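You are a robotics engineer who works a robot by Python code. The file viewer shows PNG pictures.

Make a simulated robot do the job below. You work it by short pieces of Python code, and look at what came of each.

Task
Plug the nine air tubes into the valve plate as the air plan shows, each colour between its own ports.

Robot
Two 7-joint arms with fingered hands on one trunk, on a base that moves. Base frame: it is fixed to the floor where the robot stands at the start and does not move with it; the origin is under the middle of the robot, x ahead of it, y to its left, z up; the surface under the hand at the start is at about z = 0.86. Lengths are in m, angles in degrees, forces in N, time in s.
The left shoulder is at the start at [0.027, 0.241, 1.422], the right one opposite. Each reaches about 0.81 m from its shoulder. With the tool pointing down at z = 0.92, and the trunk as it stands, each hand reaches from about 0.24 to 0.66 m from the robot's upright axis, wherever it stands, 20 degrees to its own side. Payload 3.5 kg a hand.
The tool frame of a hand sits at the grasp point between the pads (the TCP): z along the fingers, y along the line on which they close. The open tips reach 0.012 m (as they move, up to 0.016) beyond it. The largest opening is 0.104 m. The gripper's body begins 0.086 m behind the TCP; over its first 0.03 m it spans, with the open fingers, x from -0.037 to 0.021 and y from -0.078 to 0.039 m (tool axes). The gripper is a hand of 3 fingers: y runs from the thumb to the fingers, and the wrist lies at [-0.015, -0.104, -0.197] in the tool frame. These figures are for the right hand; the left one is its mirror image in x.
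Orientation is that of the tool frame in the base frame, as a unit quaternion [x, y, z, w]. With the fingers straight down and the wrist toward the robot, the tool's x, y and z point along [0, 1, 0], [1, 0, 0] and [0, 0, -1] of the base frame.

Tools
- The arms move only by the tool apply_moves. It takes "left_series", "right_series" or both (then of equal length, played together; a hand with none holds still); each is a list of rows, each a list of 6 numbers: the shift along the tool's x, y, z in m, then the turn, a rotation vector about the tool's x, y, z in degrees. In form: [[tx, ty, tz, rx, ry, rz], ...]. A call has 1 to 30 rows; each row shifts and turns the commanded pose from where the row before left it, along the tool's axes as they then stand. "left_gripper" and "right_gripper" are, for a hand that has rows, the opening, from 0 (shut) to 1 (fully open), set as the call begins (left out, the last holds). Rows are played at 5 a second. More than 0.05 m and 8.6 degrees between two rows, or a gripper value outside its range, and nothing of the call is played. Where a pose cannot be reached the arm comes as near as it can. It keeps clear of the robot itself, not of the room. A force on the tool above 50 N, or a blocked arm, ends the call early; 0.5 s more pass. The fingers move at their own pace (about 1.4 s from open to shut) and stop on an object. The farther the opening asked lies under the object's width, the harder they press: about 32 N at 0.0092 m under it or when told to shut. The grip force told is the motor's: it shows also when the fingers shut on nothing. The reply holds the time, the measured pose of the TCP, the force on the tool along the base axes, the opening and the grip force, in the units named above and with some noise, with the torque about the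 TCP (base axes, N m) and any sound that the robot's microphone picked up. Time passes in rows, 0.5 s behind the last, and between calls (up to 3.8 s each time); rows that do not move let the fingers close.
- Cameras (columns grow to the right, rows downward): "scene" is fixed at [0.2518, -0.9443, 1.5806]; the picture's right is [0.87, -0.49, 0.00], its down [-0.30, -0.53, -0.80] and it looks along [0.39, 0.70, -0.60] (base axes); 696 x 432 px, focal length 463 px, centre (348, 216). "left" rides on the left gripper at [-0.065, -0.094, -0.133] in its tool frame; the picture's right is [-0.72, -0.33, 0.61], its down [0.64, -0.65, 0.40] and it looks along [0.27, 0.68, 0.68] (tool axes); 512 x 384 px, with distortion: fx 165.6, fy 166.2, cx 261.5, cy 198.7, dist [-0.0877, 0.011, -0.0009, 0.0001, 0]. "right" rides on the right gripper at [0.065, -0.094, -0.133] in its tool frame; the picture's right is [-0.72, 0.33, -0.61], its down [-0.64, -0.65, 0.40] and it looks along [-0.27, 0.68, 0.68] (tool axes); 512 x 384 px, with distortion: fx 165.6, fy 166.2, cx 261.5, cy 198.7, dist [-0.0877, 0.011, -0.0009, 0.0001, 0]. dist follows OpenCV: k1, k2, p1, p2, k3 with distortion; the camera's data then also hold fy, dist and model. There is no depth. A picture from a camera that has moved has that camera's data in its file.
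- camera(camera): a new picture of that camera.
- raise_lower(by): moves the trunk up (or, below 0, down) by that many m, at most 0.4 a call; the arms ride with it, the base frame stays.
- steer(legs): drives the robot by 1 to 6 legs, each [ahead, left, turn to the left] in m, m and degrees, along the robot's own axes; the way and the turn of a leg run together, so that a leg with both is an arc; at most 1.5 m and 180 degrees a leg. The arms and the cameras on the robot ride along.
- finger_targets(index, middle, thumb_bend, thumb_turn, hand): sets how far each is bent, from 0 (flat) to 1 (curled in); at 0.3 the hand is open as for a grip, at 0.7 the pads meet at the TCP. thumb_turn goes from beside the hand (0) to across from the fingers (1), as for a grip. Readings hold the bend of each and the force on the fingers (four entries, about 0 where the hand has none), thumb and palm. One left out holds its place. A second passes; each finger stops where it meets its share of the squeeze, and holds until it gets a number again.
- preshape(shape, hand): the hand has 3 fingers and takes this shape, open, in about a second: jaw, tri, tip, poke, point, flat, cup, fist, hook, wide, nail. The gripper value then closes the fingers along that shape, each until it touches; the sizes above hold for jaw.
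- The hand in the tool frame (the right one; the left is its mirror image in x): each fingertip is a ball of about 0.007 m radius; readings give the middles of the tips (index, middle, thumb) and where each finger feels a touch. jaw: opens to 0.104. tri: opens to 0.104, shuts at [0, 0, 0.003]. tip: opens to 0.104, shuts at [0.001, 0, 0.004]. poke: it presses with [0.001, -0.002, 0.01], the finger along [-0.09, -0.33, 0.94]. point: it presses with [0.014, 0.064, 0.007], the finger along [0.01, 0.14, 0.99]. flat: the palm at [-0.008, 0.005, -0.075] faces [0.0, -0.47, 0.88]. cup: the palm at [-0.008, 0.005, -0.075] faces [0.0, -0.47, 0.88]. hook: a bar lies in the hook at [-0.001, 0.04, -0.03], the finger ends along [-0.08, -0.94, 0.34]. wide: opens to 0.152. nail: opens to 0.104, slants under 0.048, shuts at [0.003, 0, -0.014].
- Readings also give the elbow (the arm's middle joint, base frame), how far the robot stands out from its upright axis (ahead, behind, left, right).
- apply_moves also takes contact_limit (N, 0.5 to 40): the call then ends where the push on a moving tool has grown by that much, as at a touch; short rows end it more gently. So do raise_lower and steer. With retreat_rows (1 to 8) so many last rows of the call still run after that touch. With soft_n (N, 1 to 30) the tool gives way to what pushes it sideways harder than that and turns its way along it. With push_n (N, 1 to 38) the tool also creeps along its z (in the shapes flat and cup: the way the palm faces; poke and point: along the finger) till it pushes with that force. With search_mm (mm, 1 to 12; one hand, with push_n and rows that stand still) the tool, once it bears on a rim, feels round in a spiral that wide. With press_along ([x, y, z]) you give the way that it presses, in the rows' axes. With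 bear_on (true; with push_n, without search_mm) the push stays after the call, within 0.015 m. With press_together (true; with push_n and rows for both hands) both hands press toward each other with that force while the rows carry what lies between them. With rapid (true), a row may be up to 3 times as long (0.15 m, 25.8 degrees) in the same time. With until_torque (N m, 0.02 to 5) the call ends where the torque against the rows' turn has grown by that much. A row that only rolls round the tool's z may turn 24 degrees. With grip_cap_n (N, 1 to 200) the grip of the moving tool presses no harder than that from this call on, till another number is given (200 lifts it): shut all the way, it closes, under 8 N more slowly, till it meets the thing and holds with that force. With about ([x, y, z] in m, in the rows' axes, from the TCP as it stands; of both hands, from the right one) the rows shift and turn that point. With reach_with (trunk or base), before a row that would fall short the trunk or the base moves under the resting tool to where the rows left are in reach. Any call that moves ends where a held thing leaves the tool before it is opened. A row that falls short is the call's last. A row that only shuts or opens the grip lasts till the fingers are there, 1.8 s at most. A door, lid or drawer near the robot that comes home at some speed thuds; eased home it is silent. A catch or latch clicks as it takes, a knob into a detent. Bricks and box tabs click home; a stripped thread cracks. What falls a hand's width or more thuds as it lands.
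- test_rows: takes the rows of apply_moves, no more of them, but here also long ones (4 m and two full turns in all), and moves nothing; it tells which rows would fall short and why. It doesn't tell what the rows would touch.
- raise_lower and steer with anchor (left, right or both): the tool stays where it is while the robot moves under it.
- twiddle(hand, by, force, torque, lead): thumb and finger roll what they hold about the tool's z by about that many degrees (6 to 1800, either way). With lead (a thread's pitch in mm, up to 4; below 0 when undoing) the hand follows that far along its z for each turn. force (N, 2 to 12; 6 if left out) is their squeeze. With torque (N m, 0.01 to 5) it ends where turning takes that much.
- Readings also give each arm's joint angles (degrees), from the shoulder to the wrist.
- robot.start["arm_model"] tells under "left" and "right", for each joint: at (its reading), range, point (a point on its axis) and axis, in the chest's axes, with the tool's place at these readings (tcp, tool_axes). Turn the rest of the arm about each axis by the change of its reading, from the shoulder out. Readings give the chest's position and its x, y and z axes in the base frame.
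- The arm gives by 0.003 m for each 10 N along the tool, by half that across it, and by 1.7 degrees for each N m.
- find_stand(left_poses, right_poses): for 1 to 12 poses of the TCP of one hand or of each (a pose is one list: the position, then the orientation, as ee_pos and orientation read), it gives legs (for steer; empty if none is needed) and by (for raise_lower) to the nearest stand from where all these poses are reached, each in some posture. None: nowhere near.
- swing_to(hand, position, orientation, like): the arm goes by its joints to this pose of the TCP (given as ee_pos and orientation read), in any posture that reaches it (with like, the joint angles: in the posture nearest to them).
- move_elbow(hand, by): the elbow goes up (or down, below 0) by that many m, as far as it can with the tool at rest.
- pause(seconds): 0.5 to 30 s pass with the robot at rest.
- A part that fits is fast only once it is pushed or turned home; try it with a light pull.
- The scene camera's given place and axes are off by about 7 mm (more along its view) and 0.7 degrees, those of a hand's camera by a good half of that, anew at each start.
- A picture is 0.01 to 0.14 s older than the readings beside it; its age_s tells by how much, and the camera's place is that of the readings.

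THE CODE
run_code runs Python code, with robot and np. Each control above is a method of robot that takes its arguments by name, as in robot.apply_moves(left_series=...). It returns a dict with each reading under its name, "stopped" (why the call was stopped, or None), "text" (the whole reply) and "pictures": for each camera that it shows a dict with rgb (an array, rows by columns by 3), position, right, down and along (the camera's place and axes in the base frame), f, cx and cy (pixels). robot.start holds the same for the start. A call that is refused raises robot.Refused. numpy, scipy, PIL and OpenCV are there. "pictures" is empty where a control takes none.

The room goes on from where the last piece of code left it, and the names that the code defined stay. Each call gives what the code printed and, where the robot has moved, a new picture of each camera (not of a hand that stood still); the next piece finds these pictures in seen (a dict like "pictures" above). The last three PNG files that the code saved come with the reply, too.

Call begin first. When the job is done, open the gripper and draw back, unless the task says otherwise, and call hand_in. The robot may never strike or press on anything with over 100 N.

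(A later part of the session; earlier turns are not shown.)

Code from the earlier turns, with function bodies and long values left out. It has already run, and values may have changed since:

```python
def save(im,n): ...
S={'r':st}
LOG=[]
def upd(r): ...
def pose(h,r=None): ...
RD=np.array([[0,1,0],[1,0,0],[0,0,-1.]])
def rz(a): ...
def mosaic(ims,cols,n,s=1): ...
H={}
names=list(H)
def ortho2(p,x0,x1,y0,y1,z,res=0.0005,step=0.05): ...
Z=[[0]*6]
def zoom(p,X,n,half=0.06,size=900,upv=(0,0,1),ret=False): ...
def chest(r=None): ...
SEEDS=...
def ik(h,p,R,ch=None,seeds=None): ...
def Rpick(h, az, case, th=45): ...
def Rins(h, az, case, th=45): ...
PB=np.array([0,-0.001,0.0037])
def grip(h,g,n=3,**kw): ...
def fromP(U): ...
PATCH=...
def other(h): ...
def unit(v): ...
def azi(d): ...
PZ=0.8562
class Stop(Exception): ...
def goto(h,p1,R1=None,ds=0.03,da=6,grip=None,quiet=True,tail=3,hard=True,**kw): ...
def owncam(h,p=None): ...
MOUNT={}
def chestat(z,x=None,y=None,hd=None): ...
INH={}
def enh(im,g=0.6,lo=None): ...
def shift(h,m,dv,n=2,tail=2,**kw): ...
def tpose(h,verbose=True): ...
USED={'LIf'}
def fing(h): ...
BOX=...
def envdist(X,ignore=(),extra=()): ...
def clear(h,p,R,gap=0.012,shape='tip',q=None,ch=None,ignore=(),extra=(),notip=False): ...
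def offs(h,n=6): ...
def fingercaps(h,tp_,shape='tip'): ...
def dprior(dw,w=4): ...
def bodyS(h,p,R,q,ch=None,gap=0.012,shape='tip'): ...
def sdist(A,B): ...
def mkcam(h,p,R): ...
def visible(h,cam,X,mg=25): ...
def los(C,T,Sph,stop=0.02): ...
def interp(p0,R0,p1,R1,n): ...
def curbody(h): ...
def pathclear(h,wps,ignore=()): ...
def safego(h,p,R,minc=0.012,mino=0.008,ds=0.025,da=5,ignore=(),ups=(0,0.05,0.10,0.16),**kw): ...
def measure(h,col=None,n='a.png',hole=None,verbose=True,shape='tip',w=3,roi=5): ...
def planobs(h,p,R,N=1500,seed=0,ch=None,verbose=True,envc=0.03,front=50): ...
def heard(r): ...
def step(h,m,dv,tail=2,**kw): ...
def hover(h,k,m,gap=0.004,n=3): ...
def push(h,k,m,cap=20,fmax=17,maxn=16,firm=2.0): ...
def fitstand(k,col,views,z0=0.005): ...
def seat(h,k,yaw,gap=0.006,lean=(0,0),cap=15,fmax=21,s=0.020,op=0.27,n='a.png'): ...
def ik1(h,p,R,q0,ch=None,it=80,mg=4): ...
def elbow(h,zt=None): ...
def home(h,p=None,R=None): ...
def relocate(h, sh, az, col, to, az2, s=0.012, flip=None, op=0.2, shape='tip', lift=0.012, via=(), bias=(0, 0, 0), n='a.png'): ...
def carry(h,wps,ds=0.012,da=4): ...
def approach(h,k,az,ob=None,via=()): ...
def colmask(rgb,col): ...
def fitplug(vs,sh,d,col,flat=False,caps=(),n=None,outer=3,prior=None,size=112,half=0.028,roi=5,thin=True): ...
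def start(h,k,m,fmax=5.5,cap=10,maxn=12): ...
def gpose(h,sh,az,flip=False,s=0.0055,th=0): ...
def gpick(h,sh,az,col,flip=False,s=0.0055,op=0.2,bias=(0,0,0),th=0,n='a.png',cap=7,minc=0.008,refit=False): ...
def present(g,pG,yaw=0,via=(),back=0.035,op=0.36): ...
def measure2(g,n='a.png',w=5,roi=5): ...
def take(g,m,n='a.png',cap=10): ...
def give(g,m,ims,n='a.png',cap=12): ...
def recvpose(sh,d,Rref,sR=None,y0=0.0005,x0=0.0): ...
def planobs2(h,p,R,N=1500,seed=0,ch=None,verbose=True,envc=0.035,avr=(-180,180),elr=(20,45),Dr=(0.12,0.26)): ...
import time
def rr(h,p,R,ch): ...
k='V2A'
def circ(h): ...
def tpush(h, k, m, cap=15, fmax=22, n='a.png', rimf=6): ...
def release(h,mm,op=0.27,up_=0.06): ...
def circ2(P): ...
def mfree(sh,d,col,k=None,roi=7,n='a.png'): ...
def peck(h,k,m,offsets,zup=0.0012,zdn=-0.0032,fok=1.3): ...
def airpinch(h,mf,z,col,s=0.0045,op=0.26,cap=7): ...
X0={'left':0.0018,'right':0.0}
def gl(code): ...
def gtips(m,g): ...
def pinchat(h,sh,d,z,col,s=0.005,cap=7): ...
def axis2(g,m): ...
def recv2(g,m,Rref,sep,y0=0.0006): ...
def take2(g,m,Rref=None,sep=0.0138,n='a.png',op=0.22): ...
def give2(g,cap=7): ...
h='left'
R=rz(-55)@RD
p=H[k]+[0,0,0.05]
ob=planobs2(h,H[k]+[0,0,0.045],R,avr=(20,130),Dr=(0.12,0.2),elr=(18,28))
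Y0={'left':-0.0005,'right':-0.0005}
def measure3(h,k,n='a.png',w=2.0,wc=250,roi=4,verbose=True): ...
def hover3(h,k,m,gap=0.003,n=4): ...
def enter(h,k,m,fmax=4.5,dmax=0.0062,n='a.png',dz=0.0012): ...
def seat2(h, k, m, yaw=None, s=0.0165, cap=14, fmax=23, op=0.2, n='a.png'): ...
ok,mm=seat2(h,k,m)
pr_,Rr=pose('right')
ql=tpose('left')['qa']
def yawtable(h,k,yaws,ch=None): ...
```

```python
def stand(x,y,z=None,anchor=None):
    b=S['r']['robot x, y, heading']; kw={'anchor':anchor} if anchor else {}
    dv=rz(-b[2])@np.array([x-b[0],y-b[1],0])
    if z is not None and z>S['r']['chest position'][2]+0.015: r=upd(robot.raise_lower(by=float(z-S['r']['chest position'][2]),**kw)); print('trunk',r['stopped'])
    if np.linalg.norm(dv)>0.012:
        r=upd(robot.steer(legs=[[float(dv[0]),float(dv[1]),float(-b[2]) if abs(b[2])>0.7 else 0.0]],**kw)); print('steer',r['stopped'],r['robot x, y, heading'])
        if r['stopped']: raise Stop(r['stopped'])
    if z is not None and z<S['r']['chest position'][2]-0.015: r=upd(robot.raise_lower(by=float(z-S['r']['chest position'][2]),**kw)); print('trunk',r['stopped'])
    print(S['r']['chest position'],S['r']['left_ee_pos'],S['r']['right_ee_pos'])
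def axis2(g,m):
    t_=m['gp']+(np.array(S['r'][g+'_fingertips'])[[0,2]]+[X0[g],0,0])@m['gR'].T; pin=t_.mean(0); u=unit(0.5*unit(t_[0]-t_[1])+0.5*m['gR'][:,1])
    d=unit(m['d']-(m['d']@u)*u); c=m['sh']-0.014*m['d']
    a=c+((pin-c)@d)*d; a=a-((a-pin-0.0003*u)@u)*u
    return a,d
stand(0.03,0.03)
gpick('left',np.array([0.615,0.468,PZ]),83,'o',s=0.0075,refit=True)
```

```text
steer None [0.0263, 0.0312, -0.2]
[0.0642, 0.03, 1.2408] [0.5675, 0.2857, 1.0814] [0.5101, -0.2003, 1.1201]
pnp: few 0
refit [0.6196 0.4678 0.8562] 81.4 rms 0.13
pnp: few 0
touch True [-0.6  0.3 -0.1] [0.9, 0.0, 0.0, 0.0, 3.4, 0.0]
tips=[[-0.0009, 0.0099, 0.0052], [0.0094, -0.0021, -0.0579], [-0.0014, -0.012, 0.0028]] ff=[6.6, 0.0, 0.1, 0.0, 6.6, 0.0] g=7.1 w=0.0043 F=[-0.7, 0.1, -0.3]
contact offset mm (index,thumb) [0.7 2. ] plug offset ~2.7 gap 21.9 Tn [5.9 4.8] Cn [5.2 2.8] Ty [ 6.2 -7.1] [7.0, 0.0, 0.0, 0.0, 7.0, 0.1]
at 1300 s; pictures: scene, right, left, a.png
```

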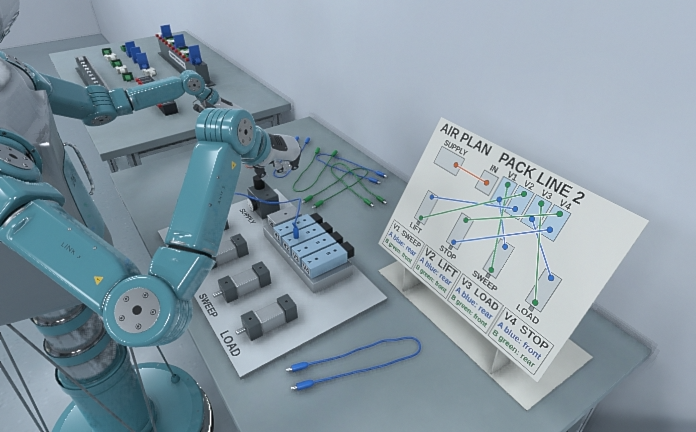

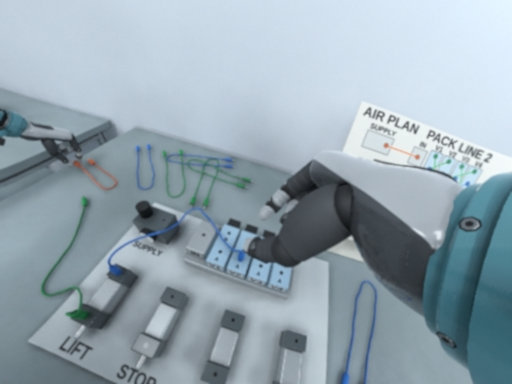

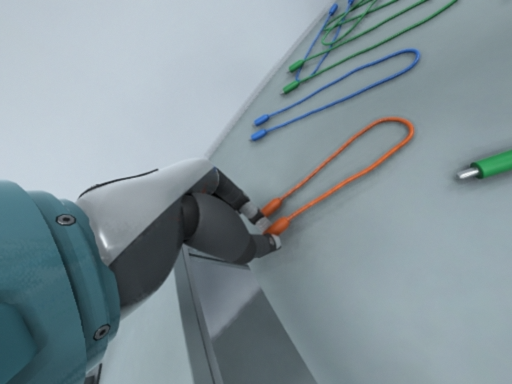

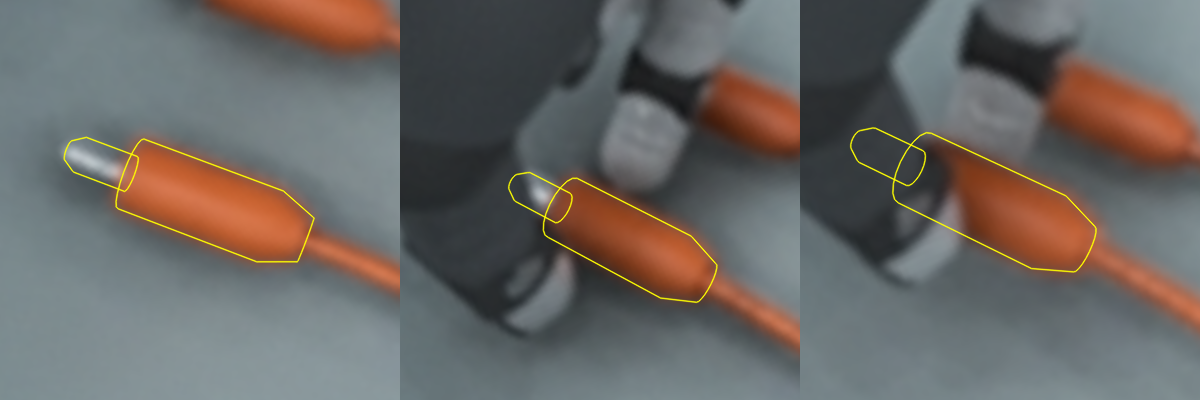

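```python
def present2(g,pG,az=None,via=(),back=0.04,tilt=0):
    h=other(g); sg=1 if g=='right' else -1; az=103*sg if az is None else az
    RG=Rins(g,az,2,tilt); pG=np.array(pG,float)
    if S['r'][h+'_shape']!='tri': upd(robot.preshape(shape='tri',hand=h))
    grip(h,0.3,grip_cap_n=200)
    carry(g,list(via)+[(pG,RG)])
    d=RG@INH[g][1]; Rref=rz(az+180)@RD; y=unit(Rref[:,1]-(Rref[:,1]@d)*d); R=np.stack([np.cross(y,d),y,d],1)
    p=pG+RG@PB-0.018*d
    safego(h,p-0.075*d,R); goto(h,p-back*d,R,ds=0.01)
    m=measure2(g,w=2,roi=7); m['Rref']=Rref; print(fing(g)); return m
pl,Rl=pose('left')
m=present2('left',[0.51,0.09,0.995],via=[([0.60,0.38,0.91],Rl),([0.55,0.22,0.96],Rins('left',-103,2,50))])
```

```text
carried [7.0, 0.0, 0.0, 0.1, 7.3, 0.0] [-0.4, 0.7, 0.2]
pnp 0 3 rms 0.15 giver frame [ 3.9 -1.7  7.2] [1.    0.003 0.011] | grip point in receiver frame [ 4.2 -3.1 44.5] [-0.003 -0.005  1.   ]
tips=[[-0.0018, 0.0087, 0.0035], [0.009, -0.0017, -0.0588], [-0.0004, -0.0133, 0.003]] ff=[6.9, 0.1, 0.0, 0.0, 7.1, 0.1] g=6.6 w=0.0054 F=[0.1, -0.3, -0.7]
at 1318 s; pictures: scene, right, left, a.png
```

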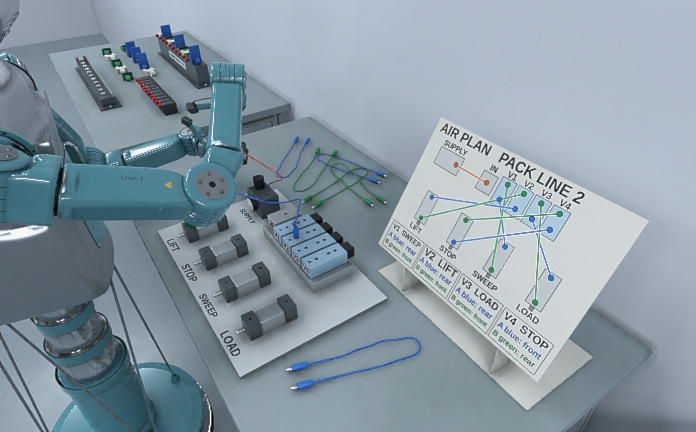

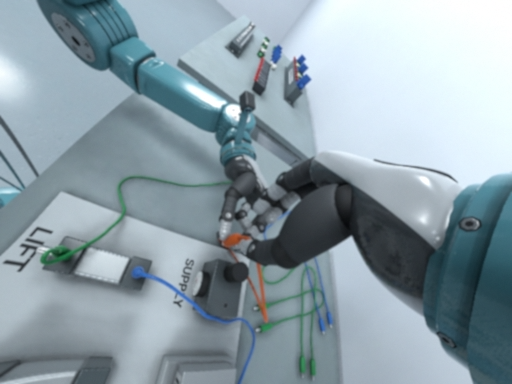

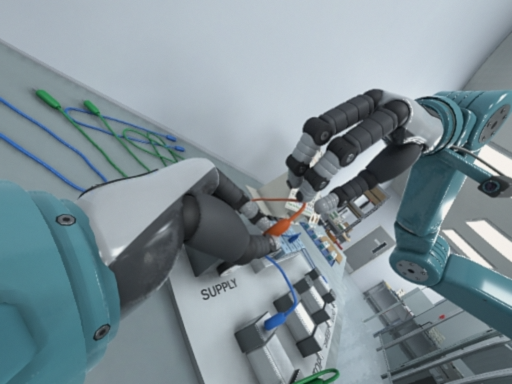

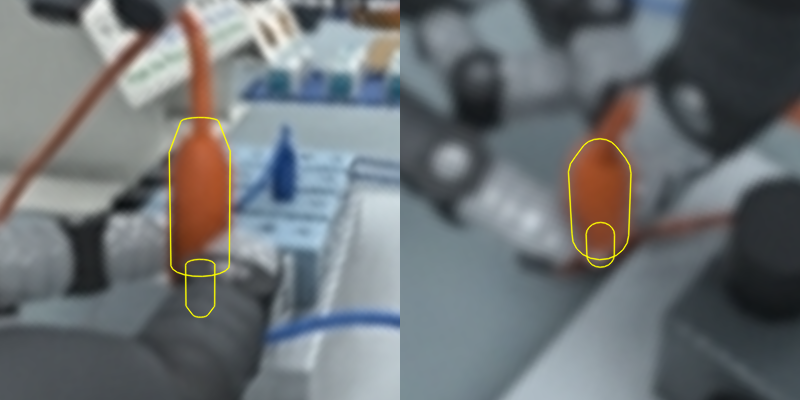

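```python
m,ims=take2('left',m,m['Rref'])
```

```text
pnp 0 0 rms 0.20 giver frame [ 5.2 -1.2  8.8] [ 0.999 -0.017  0.038] | grip point in receiver frame [ 0.6  0.5 31.9] [ 0.049 -0.029  0.998]
at [ 0.7 -0.6 -0.2] ff [0.0, 0.0, 0.1, 0.1, 0.1, 0.0] [6.9, 0.0, 0.0, 0.0, 11.6, 0.0]
recv tips=[[0.0085, 0.0058, 0.0034], [-0.0086, 0.0086, 0.0038], [-0.0002, -0.0128, 0.0027]] ff=[0.0, 4.5, 0.1, 0.1, 3.2, 0.1] g=3.9 w=0.0057 F=[1.0, 2.6, 4.3] [-1.4 -0.9 11.9]
giver tips=[[-0.0018, 0.0087, 0.0035], [0.009, -0.0017, -0.0588], [0.0012, -0.0128, 0.0029]] ff=[6.6, 0.0, 0.0, 0.0, 8.6, 0.0] g=7.0 w=0.0055 F=[-1.1, -1.7, -4.1]
at 1328 s; pictures: scene, right, a.png
```

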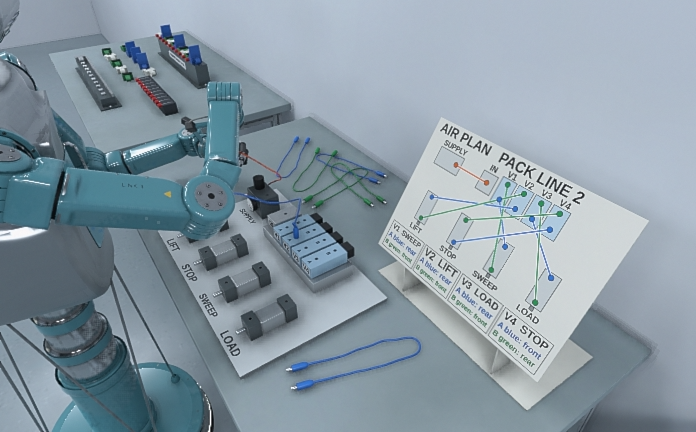

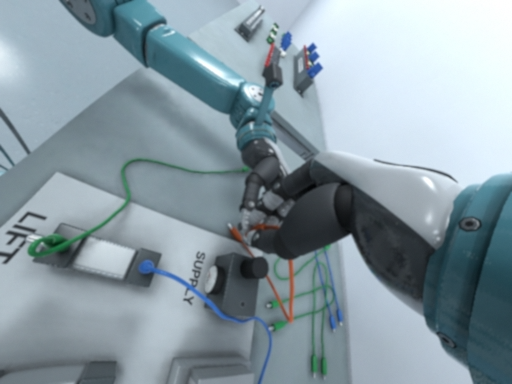

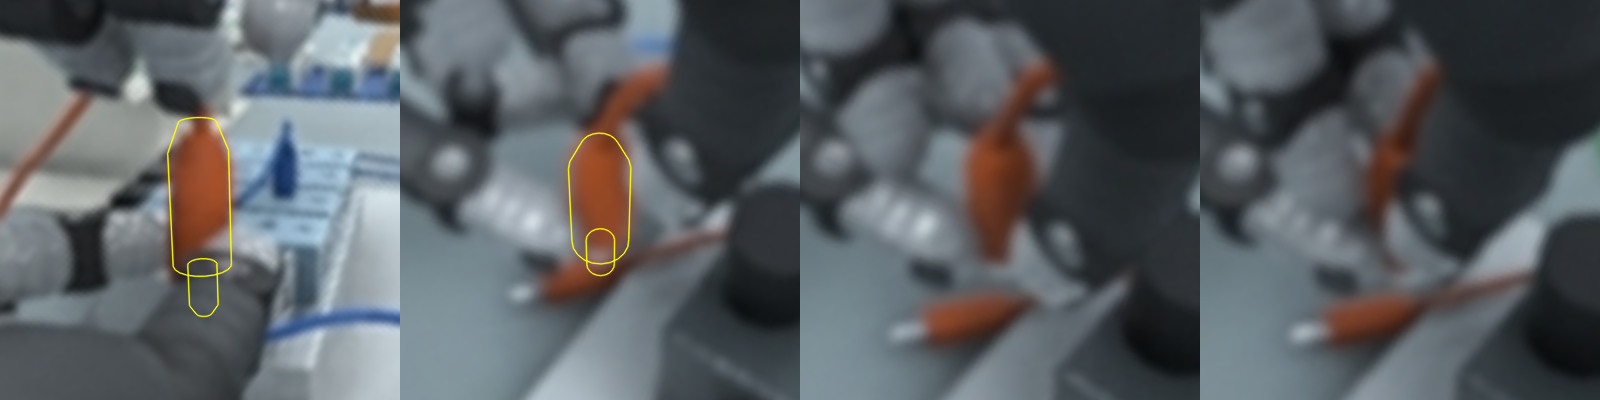

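```python
print(S['r']['left_touch'],S['r']['right_touch'])
for l in LOG[-14:]: print(l['time'],l['left_finger forces'],l['left_force'],l['right_finger forces'],l['right_force'],l.get('left_touch'),l.get('right_touch'))
m=measure2('left',n=None); print(gtips(m,'left'))
mosaic([enh(zoom(q,m['sh']-0.014*m['d'],None,0.045,600)['rgb']) for q in(m['qa'],m['qb'])],2,'a.png')
```

```text
[[-0.0009, 0.0054, 0.0042], None, [-0.0009, -0.009, 0.0043]] [[0.0076, 0.0068, 0.0115], [-0.007, 0.0051, 0.0055], [-0.0014, -0.0065, 0.0029]]
1303.3 [7.3, 0.0, 0.1, 0.0, 7.5, 0.0] [0.3, 0.1, 0.3] [0.1, 0.0, 0.0, 0.0, 0.1, 0.0] [0.7, 0.5, -0.1] [[0.0001, 0.0047, 0.0052], None, [0.0001, -0.0065, 0.0055]] None
1305.2 [7.2, 0.0, 0.0, 0.0, 7.3, 0.0] [0.1, 1.2, -0.4] [0.1, 0.1, 0.1, 0.0, 0.0, 0.1] [0.5, -0.2, -0.7] [[-0.0011, 0.0045, 0.0048], None, [-0.0002, -0.0077, 0.0045]] None
1308.6 [7.1, 0.1, 0.0, 0.0, 7.2, 0.1] [-0.2, -1.4, -0.5] [0.0, 0.0, 0.0, 0.0, 0.0, 0.0] [-0.4, 0.1, 0.6] [[-0.0008, 0.0042, 0.0045], None, [-0.0002, -0.0081, 0.0045]] None
1311.9 [7.0, 0.0, 0.0, 0.1, 7.3, 0.0] [-0.4, 0.7, 0.2] [0.0, 0.0, 0.0, 0.0, 0.1, 0.1] [-0.6, 1.3, 0.9] [[-0.001, 0.003, 0.0043], None, [-0.0012, -0.0088, 0.0045]] None
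1316.4 [7.0, 0.0, 0.0, 0.1, 7.3, 0.0] [0.0, -0.3, -0.7] [0.0, 0.1, 0.1, 0.1, 0.0, 0.0] [-0.7, 0.1, -0.2] [[-0.0008, 0.0043, 0.0052], None, [0.0006, -0.0084, 0.0049]] None
1317.8 [6.9, 0.1, 0.0, 0.0, 7.1, 0.1] [0.1, -0.3, -0.7] [0.1, 0.0, 0.0, 0.1, 0.0, 0.0] [-0.1, 0.0, -0.3] [[-0.0004, 0.0049, 0.0055], None, [0.0007, -0.0079, 0.0044]] None
1318.9 [6.9, 0.0, 0.0, 0.1, 7.1, 0.1] [-0.9, 0.6, -1.7] [0.1, 0.1, 0.0, 0.0, 0.1, 0.1] [-0.5, 0.6, -0.5] [[-0.0007, 0.004, 0.0053], None, [-0.0004, -0.009, 0.0053]] None
1320.4 [6.9, 0.0, 0.1, 0.1, 7.1, 0.1] [0.5, -0.2, 0.2] [0.1, 0.0, 0.0, 0.1, 0.0, 0.0] [0.0, -0.5, -0.7] [[-0.0018, 0.0046, 0.0046], None, [0.0001, -0.008, 0.0049]] None
1321.4 [7.0, 0.0, 0.0, 0.1, 7.1, 0.1] [0.6, -0.3, -0.2] [0.1, 0.0, 0.0, 0.0, 0.1, 0.0] [0.2, -0.2, 0.2] [[-0.0008, 0.0039, 0.0052], None, [-0.0005, -0.008, 0.0043]] None
1322.7 [7.3, 0.1, 0.0, 0.1, 10.3, 0.1] [1.4, 0.5, -3.9] [0.0, 0.1, 0.0, 0.1, 0.1, 0.0] [-1.3, -0.8, 2.7] [[-0.001, 0.0035, 0.0051], None, [-0.0013, -0.0099, 0.0022]] [[0.0116, 0.0186, 0.012], None, None]
1323.6 [6.8, 0.0, 0.0, 0.1, 11.3, 0.0] [0.2, 1.5, -3.9] [0.0, 0.1, 0.0, 0.1, 0.1, 0.1] [-0.8, -1.4, 4.5] [[-0.0014, 0.0037, 0.0052], None, [-0.0013, -0.0114, -0.001]] [[0.0131, 0.0191, 0.0117], None, None]
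1324.5 [6.9, 0.0, 0.0, 0.0, 11.3, 0.0] [0.3, 1.2, -3.9] [0.0, 0.0, 0.0, 0.1, 0.0, 0.0] [0.7, -1.7, 3.4] [[-0.0003, 0.004, 0.0049], None, [-0.0018, -0.0115, -0.0013]] [[0.012, 0.0185, 0.0116], None, None]
1325.6 [6.9, 0.0, 0.0, 0.0, 11.6, 0.0] [1.3, 0.7, -5.3] [0.0, 0.0, 0.1, 0.1, 0.1, 0.0] [-0.7, -0.8, 4.7] [[-0.0005, 0.0042, 0.0052], None, [-0.0021, -0.0122, -0.0007]] [[0.0136, 0.0186, 0.0121], None, None]
1328.3 [6.6, 0.0, 0.0, 0.0, 8.6, 0.0] [-1.1, -1.7, -4.1] [0.0, 4.5, 0.1, 0.1, 3.2, 0.1] [1.0, 2.6, 4.3] [[-0.0009, 0.0054, 0.0042], None, [-0.0009, -0.009, 0.0043]] [[0.0076, 0.0068, 0.0115], [-0.007, 0.0051, 0.0055], [-0.0014, -0.0065, 0.0029]]
pnp 0 0 rms 0.19 giver frame [ 6.5 -4.4  1.7] [ 0.991  0.039 -0.126] | grip point in receiver frame [0.3 2.3 3.5] [-0.003  0.163  0.987]
[[-13.1, 3.6, 15.9], [8.5, 4.3, 18.1]]
at 1328 s; pictures: a.png
```

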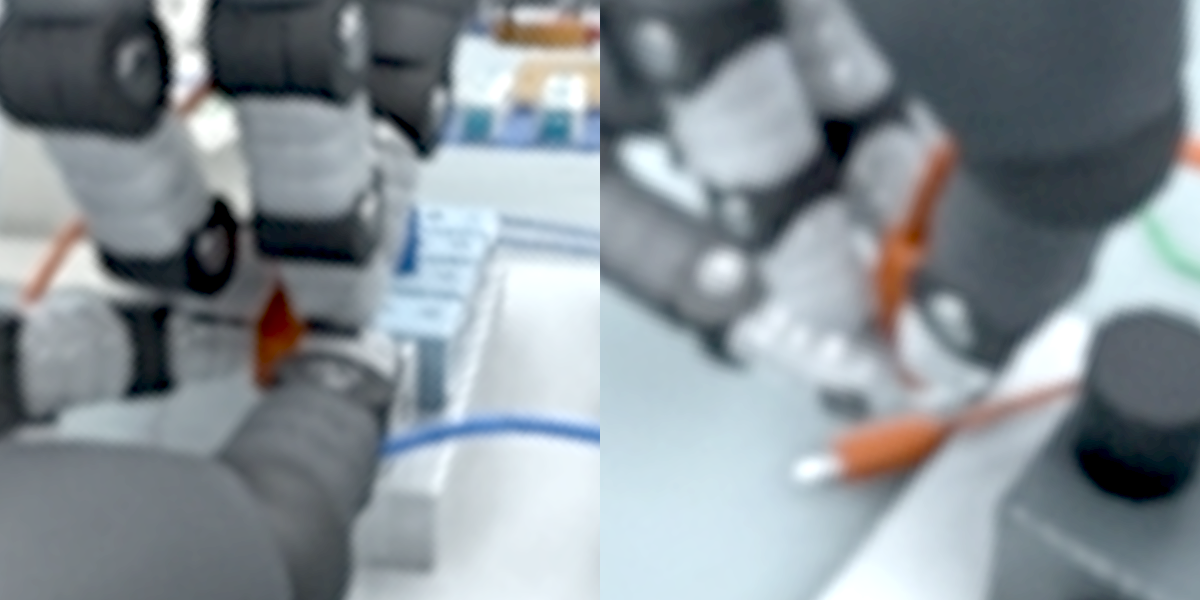

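```python
def reclose(g,dv,ims=None,op=0.2):
    h=other(g)
    grip(h,op,3,grip_cap_n=200)
    r=upd(robot.apply_moves(**{h+'_series':[[float(x) for x in dv]+[0,0,0]]+Z*3})); print('open F',r[h+'_mean force'],r.get(h+'_touch'),r[g+'_finger forces'])
    a=zoom(owncam(h),[0,0,0.008],None,0.035,400,upv=(0,0,-1))['rgb']
    r=grip(h,0.0,9,grip_cap_n=4); print('recv',fing(h),circ2(r[h+'_fingertips']),r[h+'_mean force'],r.get(h+'_touch')); print('giver',fing(g))
    mosaic([a,zoom(owncam(h),[0,0,0.008],None,0.035,400,upv=(0,0,-1))['rgb'],zoom(owncam(g),[0,0,0.004],None,0.035,400,upv=(1 if g=='right' else -1,0,0))['rgb']],3,'a.png')
reclose('left',[-0.003,-0.002,-0.0025])
```

```text
open F [1.16, 1.16, 3.27] [[0.0129, 0.0186, 0.0125], None, None] [6.4, 0.1, 0.0, 0.0, 9.4, 0.0]
recv tips=[[0.0097, 0.0074, 0.0035], [-0.0089, 0.0099, 0.0039], [0.0003, -0.0111, 0.0032]] ff=[0.0, 5.7, 0.0, 0.0, 4.4, 0.0] g=4.1 w=0.0039 F=[0.2, 1.9, 3.8] [-0.6  1.  12.1] [0.59, 2.21, 3.41] [[0.0078, 0.0074, 0.0082], [-0.0066, 0.0068, 0.0063], [-0.0011, -0.0055, 0.0033]]
giver tips=[[-0.0018, 0.0087, 0.0035], [0.009, -0.0017, -0.0588], [0.0001, -0.0119, 0.0023]] ff=[7.7, 0.0, 0.1, 0.0, 8.4, 0.1] g=7.3 w=0.0043 F=[-0.6, -1.5, -3.4]
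at 1335 s; pictures: scene, right, a.png
```

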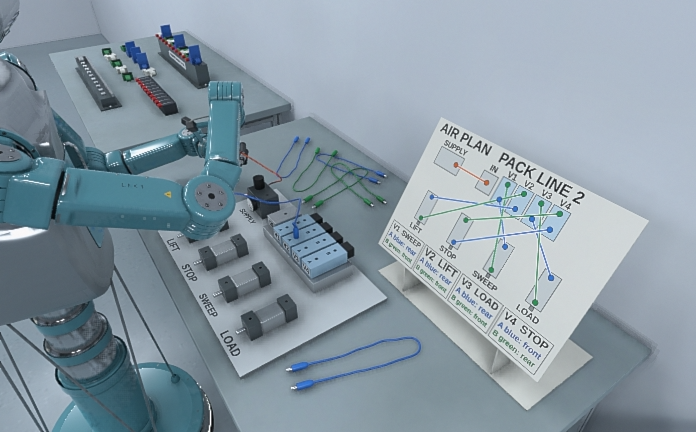

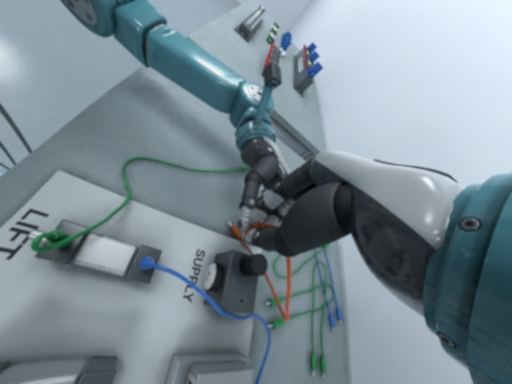

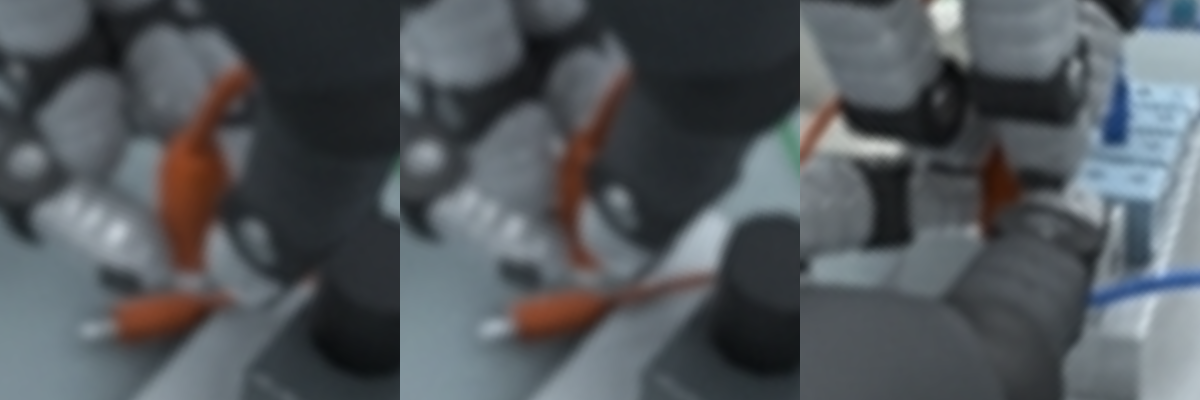

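```python
r=grip('right',0.0,3,grip_cap_n=6); print(fing('right'))
give2('left')
h='right';k='SUP'
pl,Rl=pose('left'); goto('left',pl+[0,0.02,0.05],Rl,tail=0)
R=rz(22)@RD; p=H[k]+[0,0,0.052]
ob=planobs2(h,H[k]+[0,0,0.045],R,avr=(-170,30),Dr=(0.12,0.22),elr=(18,35))
carry(h,[(p+[0,0,0.04],R),(p,R)])
safego('left',ob[0],ob[1])
m=measure3(h,k,roi=6)
print(fing(h))
```

```text
tips=[[0.0097, 0.0074, 0.0035], [-0.0096, 0.0103, 0.005], [0.0003, -0.0111, 0.0032]] ff=[2.4, 6.9, 0.1, 0.0, 5.7, 0.1] g=5.9 w=0.0035 F=[0.8, 1.9, 4.1]
recv tips=[[0.0086, 0.0071, 0.0036], [-0.0093, 0.0088, 0.0046], [0.0003, -0.0111, 0.0032]] ff=[0.9, 4.9, 0.0, 0.0, 5.6, 0.0] g=4.6 w=0.0041 F=[0.9, -0.1, 0.0] [-1.1  0.5 11.7]
Traceback (most recent call last):
  File "code154", line 2, in <module>
    give2('left')
    ~~~~~^^^^^^^^
  File "code142", line 8, in give2
    if not held(h): raise Stop('lost')
                    ^^^^^^^^^^^^^^^^^^
Stop: lost
at 1340 s; pictures: scene, left
```

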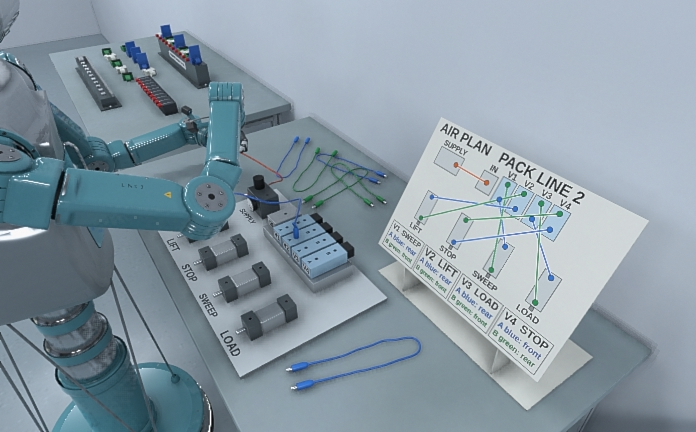

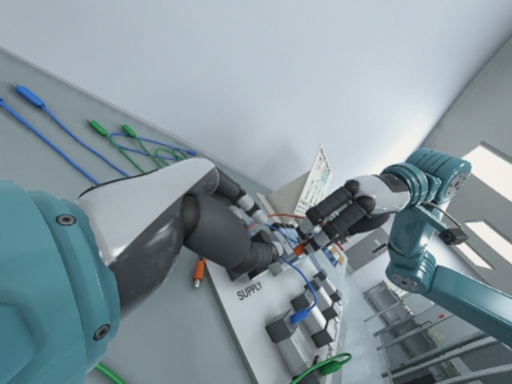

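```python
def held(h):
    ff=S['r'][h+'_finger forces']; return ff[0]+(ff[1] if S['r'][h+'_shape']=='tri' else 0)>1.0 and ff[4]>1.0
r=grip('right',0.0,5,grip_cap_n=7); print(fing('right'),circ2(r['right_fingertips']))
h='right';k='SUP'
pl,Rl=pose('left'); goto('left',pl+[0,0.02,0.05],Rl,tail=0)
R=rz(22)@RD; p=H[k]+[0,0,0.052]
ob=planobs2(h,H[k]+[0,0,0.045],R,avr=(-170,30),Dr=(0.12,0.22),elr=(18,35))
carry(h,[(p+[0,0,0.04],R),(p,R)])
safego('left',ob[0],ob[1])
m=measure3(h,k,roi=6)
print(fing(h))
```

```text
tips=[[0.0086, 0.0071, 0.0036], [-0.0093, 0.0088, 0.0046], [0.0003, -0.0111, 0.0032]] ff=[1.0, 4.8, 0.0, 0.0, 5.4, 0.0] g=5.1 w=0.0041 F=[0.8, 0.0, -0.2] [-1.1  0.5 11.7]
obs score 0.231 av -79 (own -13) el 35 D 0.136 nf 10 margin 35 [0.651  0.0857 0.903 ] [ 0.16  0.08 -0.98] 105
carried [1.1, 4.8, 0.0, 0.1, 5.4, 0.0] [0.1, 0.6, 0.5]
pnp 12 0 d [ 0.06  -0.031 -0.998] rms 0.126 inhand [ 0.1  2.9 23.4] [-0.049  0.038  0.998] circ [-0.4  0.6 11.7] tip-hole [ 2.8 -0.2 18.5]
tips=[[0.0093, 0.0072, 0.0046], [-0.0087, 0.0089, 0.0039], [0.0003, -0.0111, 0.0032]] ff=[1.3, 5.3, 0.0, 0.0, 5.3, 0.1] g=4.9 w=0.0047 F=[-0.4, -0.1, 0.4]
at 1352 s; pictures: scene, right, left, a.png
```

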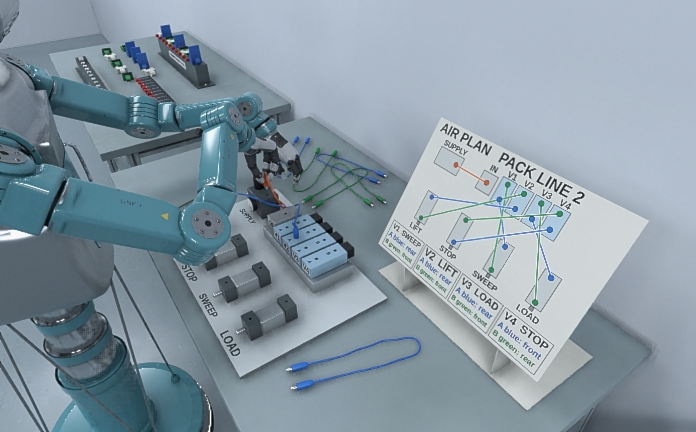

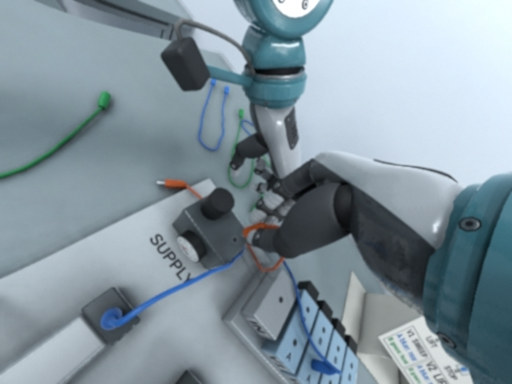

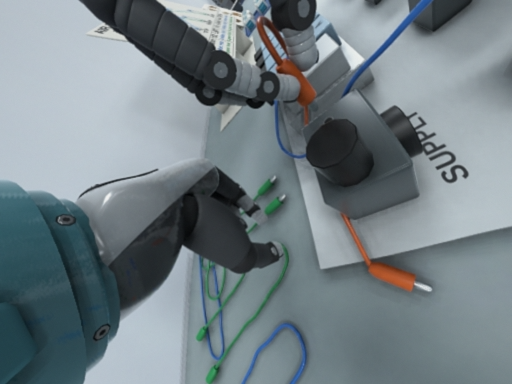

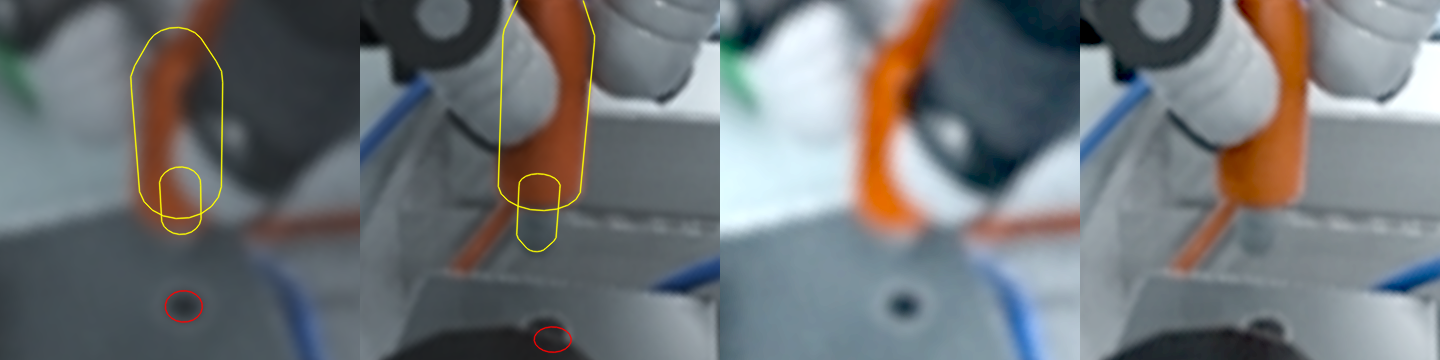

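```python
def planobs2(h,p,R,N=1500,seed=0,ch=None,verbose=True,envc=0.035,avr=(-180,180),elr=(18,38),Dr=(0.12,0.24),extra=None):
    o=other(h); rng=np.random.default_rng(seed); ch=ch or chest()
    T=p+R@np.array([0,0,0.028])
    b=ik(h,p,R,ch,seeds=[S['r'][h+'_joint angles'],SEEDS[0],SEEDS[2]])
    if b is None: return None
    q=b[0]
    B0=bodyS(h,p,R,q,ch,0.012,'tri')
    B=np.r_[bodyS(h,p,R,q,ch,0.03,'tri'),bodyS(h,p+[0,0,0.05],R,None,gap=0.03,shape='tri'),bodyS(h,p-[0,0,0.02],R,None,gap=0.03,shape='tri')]
    vo=T-(p+R@MOUNT[h][0]); azo=azi(vo); sg=1 if o=='right' else -1
    feats=np.array([H[k] for k in names if k not in USED]+[fromP(c) for c,_ in PATCH]); cands=[]
    lam=np.linspace(0,1,16)[:,None,None]
    for i in range(N):
        av=rng.uniform(*avr); el=rng.uniform(*elr); D=rng.uniform(*Dr)
        sa=abs(np.sin(np.radians(av-azo)))
        if sa<0.6: continue
        C=T-D*np.array([np.cos(np.radians(el))*np.cos(np.radians(av)),np.cos(np.radians(el))*np.sin(np.radians(av)),-np.sin(np.radians(el))])
        seg=C+(T-[0,0,0.014]-C)*np.linspace(0,1-0.02/D,40)[:,None]
        if envdist(seg)[0].min()<0.008: continue
        vis=None
        for j in range(3):
            Ro=Rpick(o,av-sg*rng.uniform(25,150),2,rng.uniform(0,50)); po=C-Ro@MOUNT[o][0]
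            cam=mkcam(o,po,Ro)
            if not visible(o,cam,[T+[0,0,0.04],T-[0,0,0.035]]).all(): continue
            A=bodyS(o,po,Ro,None)
            if (envdist(A[:,:3])[0]-A[:,3]).min()<envc or sdist(A,B)<0.025: continue
            if vis is None:
                u=C-feats; L=np.linalg.norm(u,axis=1,keepdims=True); u=u/L
                X=(feats+u*0.015)[None]+lam*(u*np.minimum(L-0.015,0.15))[None]; Xf=X.reshape(-1,3)
                dd=np.minimum(envdist(Xf)[0],(np.linalg.norm(Xf[:,None]-B0[None,:,:3],axis=2)-B0[:,3]).min(1)).reshape(16,-1).min(0)
                vis=(dd>0.003)&(u[:,2]>0.33)&(L[:,0]<0.36)
            nf=int((visible(o,cam,feats,20)&vis).sum())
            cands.append((D/sa/np.cos(np.radians(el))*(1+8/(nf+1)),po,Ro,av,el,D,nf))
    cands.sort(key=lambda c:c[0])
    for c in cands[:90]:
        b=ik(o,c[1],c[2],ch,seeds=[S['r'][o+'_joint angles'],SEEDS[1]])
        if b is None or b[1]<14 or b[0][5]>0: continue
        A=bodyS(o,c[1],c[2],b[0],ch)
        if (envdist(A[:,:3])[0]-A[:,3]).min()<0.028 or sdist(A,B)<0.02: continue
        if verbose: print('obs score %.3f av %.0f (own %.0f) el %.0f D %.3f nf %d margin %.0f'%(c[0],c[3],azo,c[4],c[5],c[6],b[1]),c[1],np.round(c[2][:,2],2),len(cands))
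        return c[1],c[2],c[0]
    if verbose: print('no observer',len(cands))
    return None
t0=time.time(); ob=planobs2(h,H[k]+[0,0,0.045],R,avr=(-170,30),elr=(18,45),N=2500); print(time.time()-t0)
safego('left',ob[0],ob[1])
m=measure3(h,k,roi=6)
```

```text
obs score 0.715 av -51 (own -13) el 28 D 0.208 nf 8 margin 45 [0.5521 0.1556 0.9037] [ 0.01  0.01 -1.  ] 133
11.14776062965393
pnp 12 12 d [ 0.074 -0.003 -0.997] rms 0.137 inhand [ 0.3  2.4 24.2] [-0.028  0.062  0.998] circ [-0.4  0.6 11.7] tip-hole [ 2.4  0.1 17.6]
at 1354 s; pictures: scene, left, a.png
```

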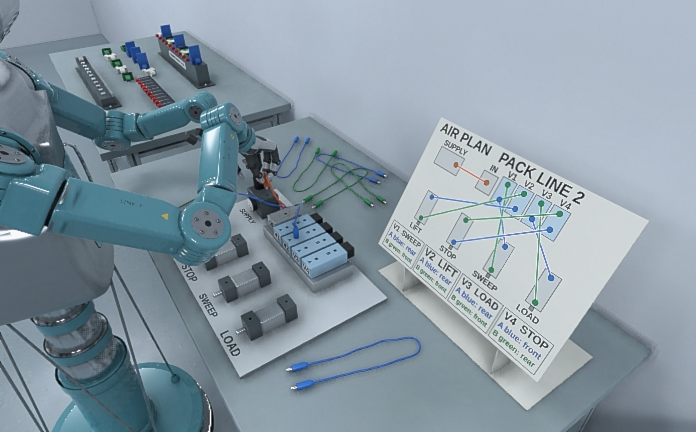

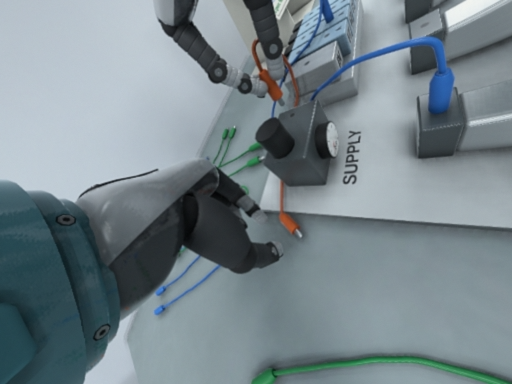

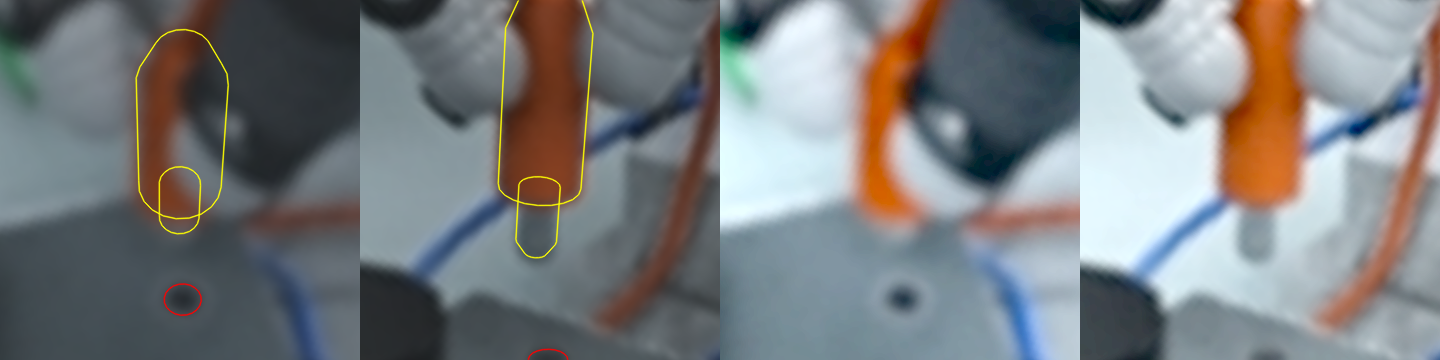

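```python
m=hover3(h,k,m)
```

```text
pnp 11 10 d [-0.013 -0.021 -1.   ] rms 0.121 inhand [ 1.   1.6 24.2] [-0.044  0.042  0.998] circ [-0.4  0.6 11.7] tip-hole [-2.1  0.7  3.6]
pnp 11 11 d [-0.022  0.025 -0.999] rms 0.134 inhand [ 1.   1.9 24.5] [0.004 0.049 0.999] circ [-0.4  0.6 11.7] tip-hole [0.3 1.2 2.3]
pnp 12 10 d [ 0.001 -0.022 -1.   ] rms 0.122 inhand [ 1.1  1.7 24.1] [-0.036  0.042  0.998] circ [-0.4  0.6 11.7] tip-hole [ 0.5 -0.6  2.7]
pnp 11 10 d [-0.015  0.024 -1.   ] rms 0.140 inhand [ 1.1  1.8 24.3] [0.014 0.043 0.999] circ [-0.4  0.6 11.7] tip-hole [-0.5  0.5  2.3]
at 1358 s; pictures: scene, right, a.png
```

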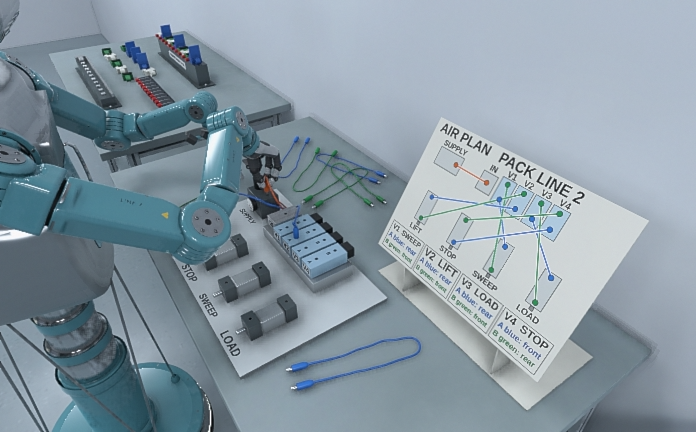

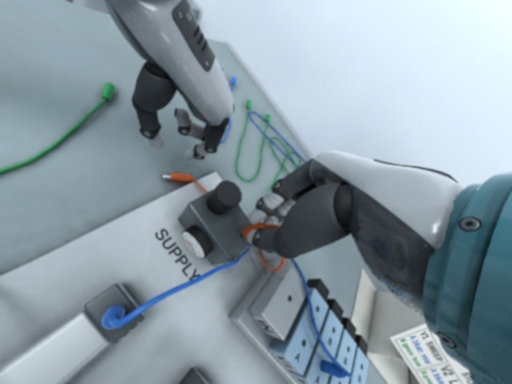

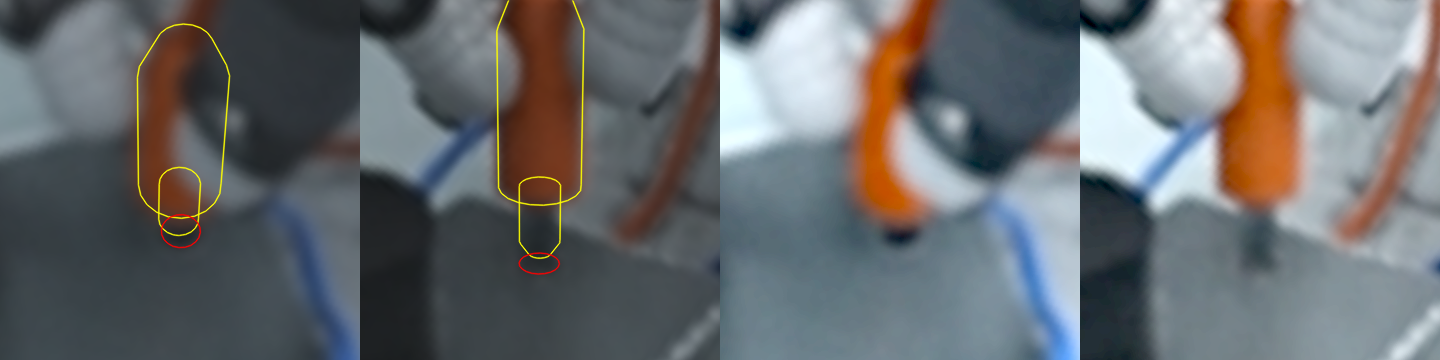

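```python
m=enter(h,k,m,fmax=4.0)
```

```text
[0.4, 0.1, 0.3] F[0.1, 0.1, -0.2] | [0.3, 0.1, -0.9] F[0.2, 0.1, 0.0] | [-0.3, 0.4, -1.6] F[0.6, -0.4, 0.8] | [0.4, -0.1, -2.8] F[-0.4, -0.1, 2.1] | [0.6, -0.0, -3.9] F[0.1, -0.4, 3.2] | [-0.0, -0.2, -4.3] F[1.0, -0.2, 3.9] | [0.3, -0.2, -4.5] F[-0.0, -0.4, 3.7] | [0.5, -0.1, -5.9] F[0.2, -0.1, 4.5] []
tips=[[0.0072, 0.0077, 0.0039], [-0.009, 0.0089, 0.004], [0.0003, -0.0111, 0.0032]] ff=[2.5, 7.0, 0.1, 0.0, 7.8, 0.1] g=7.2 w=0.0039 F=[0.7, -0.3, 4.2] [-1.5  0.2 11.5]
pnp 11 11 d [-0.032 -0.026 -0.999] rms 0.142 inhand [ 1.6  1.5 23.5] [-0.021  0.012  1.   ] circ [-1.5  0.2 11.5] tip-hole [-0.  -0.3 -5.2]
at 1366 s; pictures: scene, right, a.png
```

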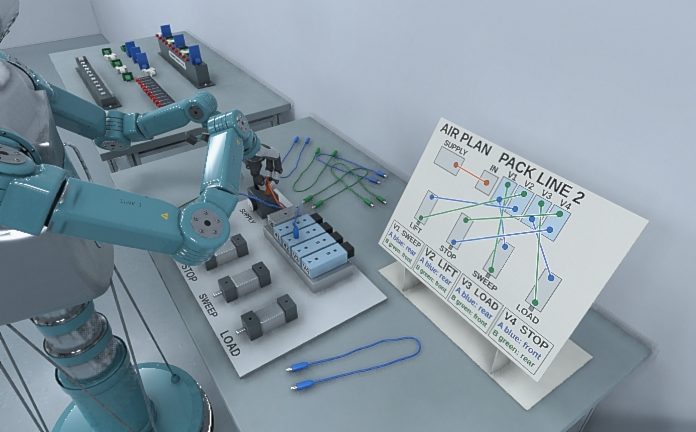

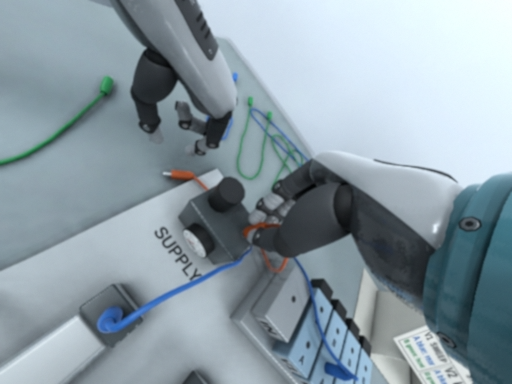

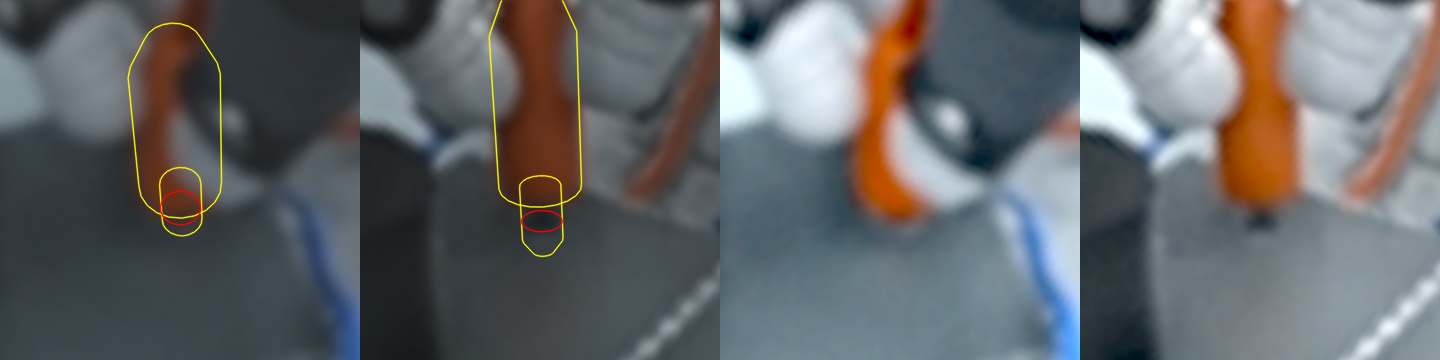

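```python
X0['right']=0.002; Y0['right']=0.0003
ok,mm=seat2(h,k,m)
if ok: shift(h,mm,[0,0,0.07],n=7,tail=1)
```

```text
at [-0.4  0.2  0.1] [0.0, 0.0, 0.1, 0.1, 0.1, 0.0]
tips=[[0.0086, 0.0077, 0.0037], [-0.0092, 0.0107, 0.0048], [-0.0005, -0.0103, 0.002]] ff=[2.2, 3.8, 0.1, 0.0, 5.1, 0.0] g=4.1 w=0.0019 F=[-0.1, 0.0, 1.5] [-1.6  1.6 11.9]
[-0.7, 0.2, 26.1] F[-1.4, -0.1, 0.3] c[-0.9, 1.2, 11.5] | [0.1, 0.1, 26.0] F[-0.4, 0.3, 2.5] c[-0.6, 2.3, 10.6] | [0.2, 0.2, 25.4] F[0.2, -2.0, 6.9] c[-0.7, 2.2, 10.6] | [0.2, -0.1, 25.0] F[-0.9, -0.4, 7.3] c[-0.7, 2.2, 10.6] | [0.2, 0.4, 24.3] F[-1.3, -0.9, 9.6] c[-0.7, 2.2, 10.6] | [0.1, 0.2, 23.9] F[-0.6, -0.6, 11.4] c[-0.7, 2.2, 10.6] | [-0.3, 1.2, 22.8] F[-2.3, 0.0, 13.6] c[-1.3, 2.6, 11.0] | [-0.7, 0.7, 22.1] F[-2.9, 0.2, 16.0] c[-1.3, 2.6, 11.0] | [-0.8, 0.7, 18.6] F[-3.1, 0.1, 12.4] c[-1.3, 2.6, 11.0]
SNAP tips=[[0.009, 0.0063, 0.0026], [-0.0099, 0.0094, 0.0035], [0.0001, -0.0083, 0.0024]] ff=[7.1, 10.6, 0.0, 0.0, 17.1, 0.0] g=14.9 w=0.0029 F=[-3.1, 0.1, 12.4]
shift None [0.5581, 0.0174, 1.0053] tips=[[0.0093, 0.0198, 0.0044], [-0.0089, 0.0203, 0.0036], [-0.0008, -0.0198, 0.0032]] ff=[0.1, 0.0, 0.0, 0.0, 0.0, 0.0] g=0.0 w=0.0248 F=[0.4, -0.6, 0.5] []
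at 1384 s; pictures: scene, right, a.png
```

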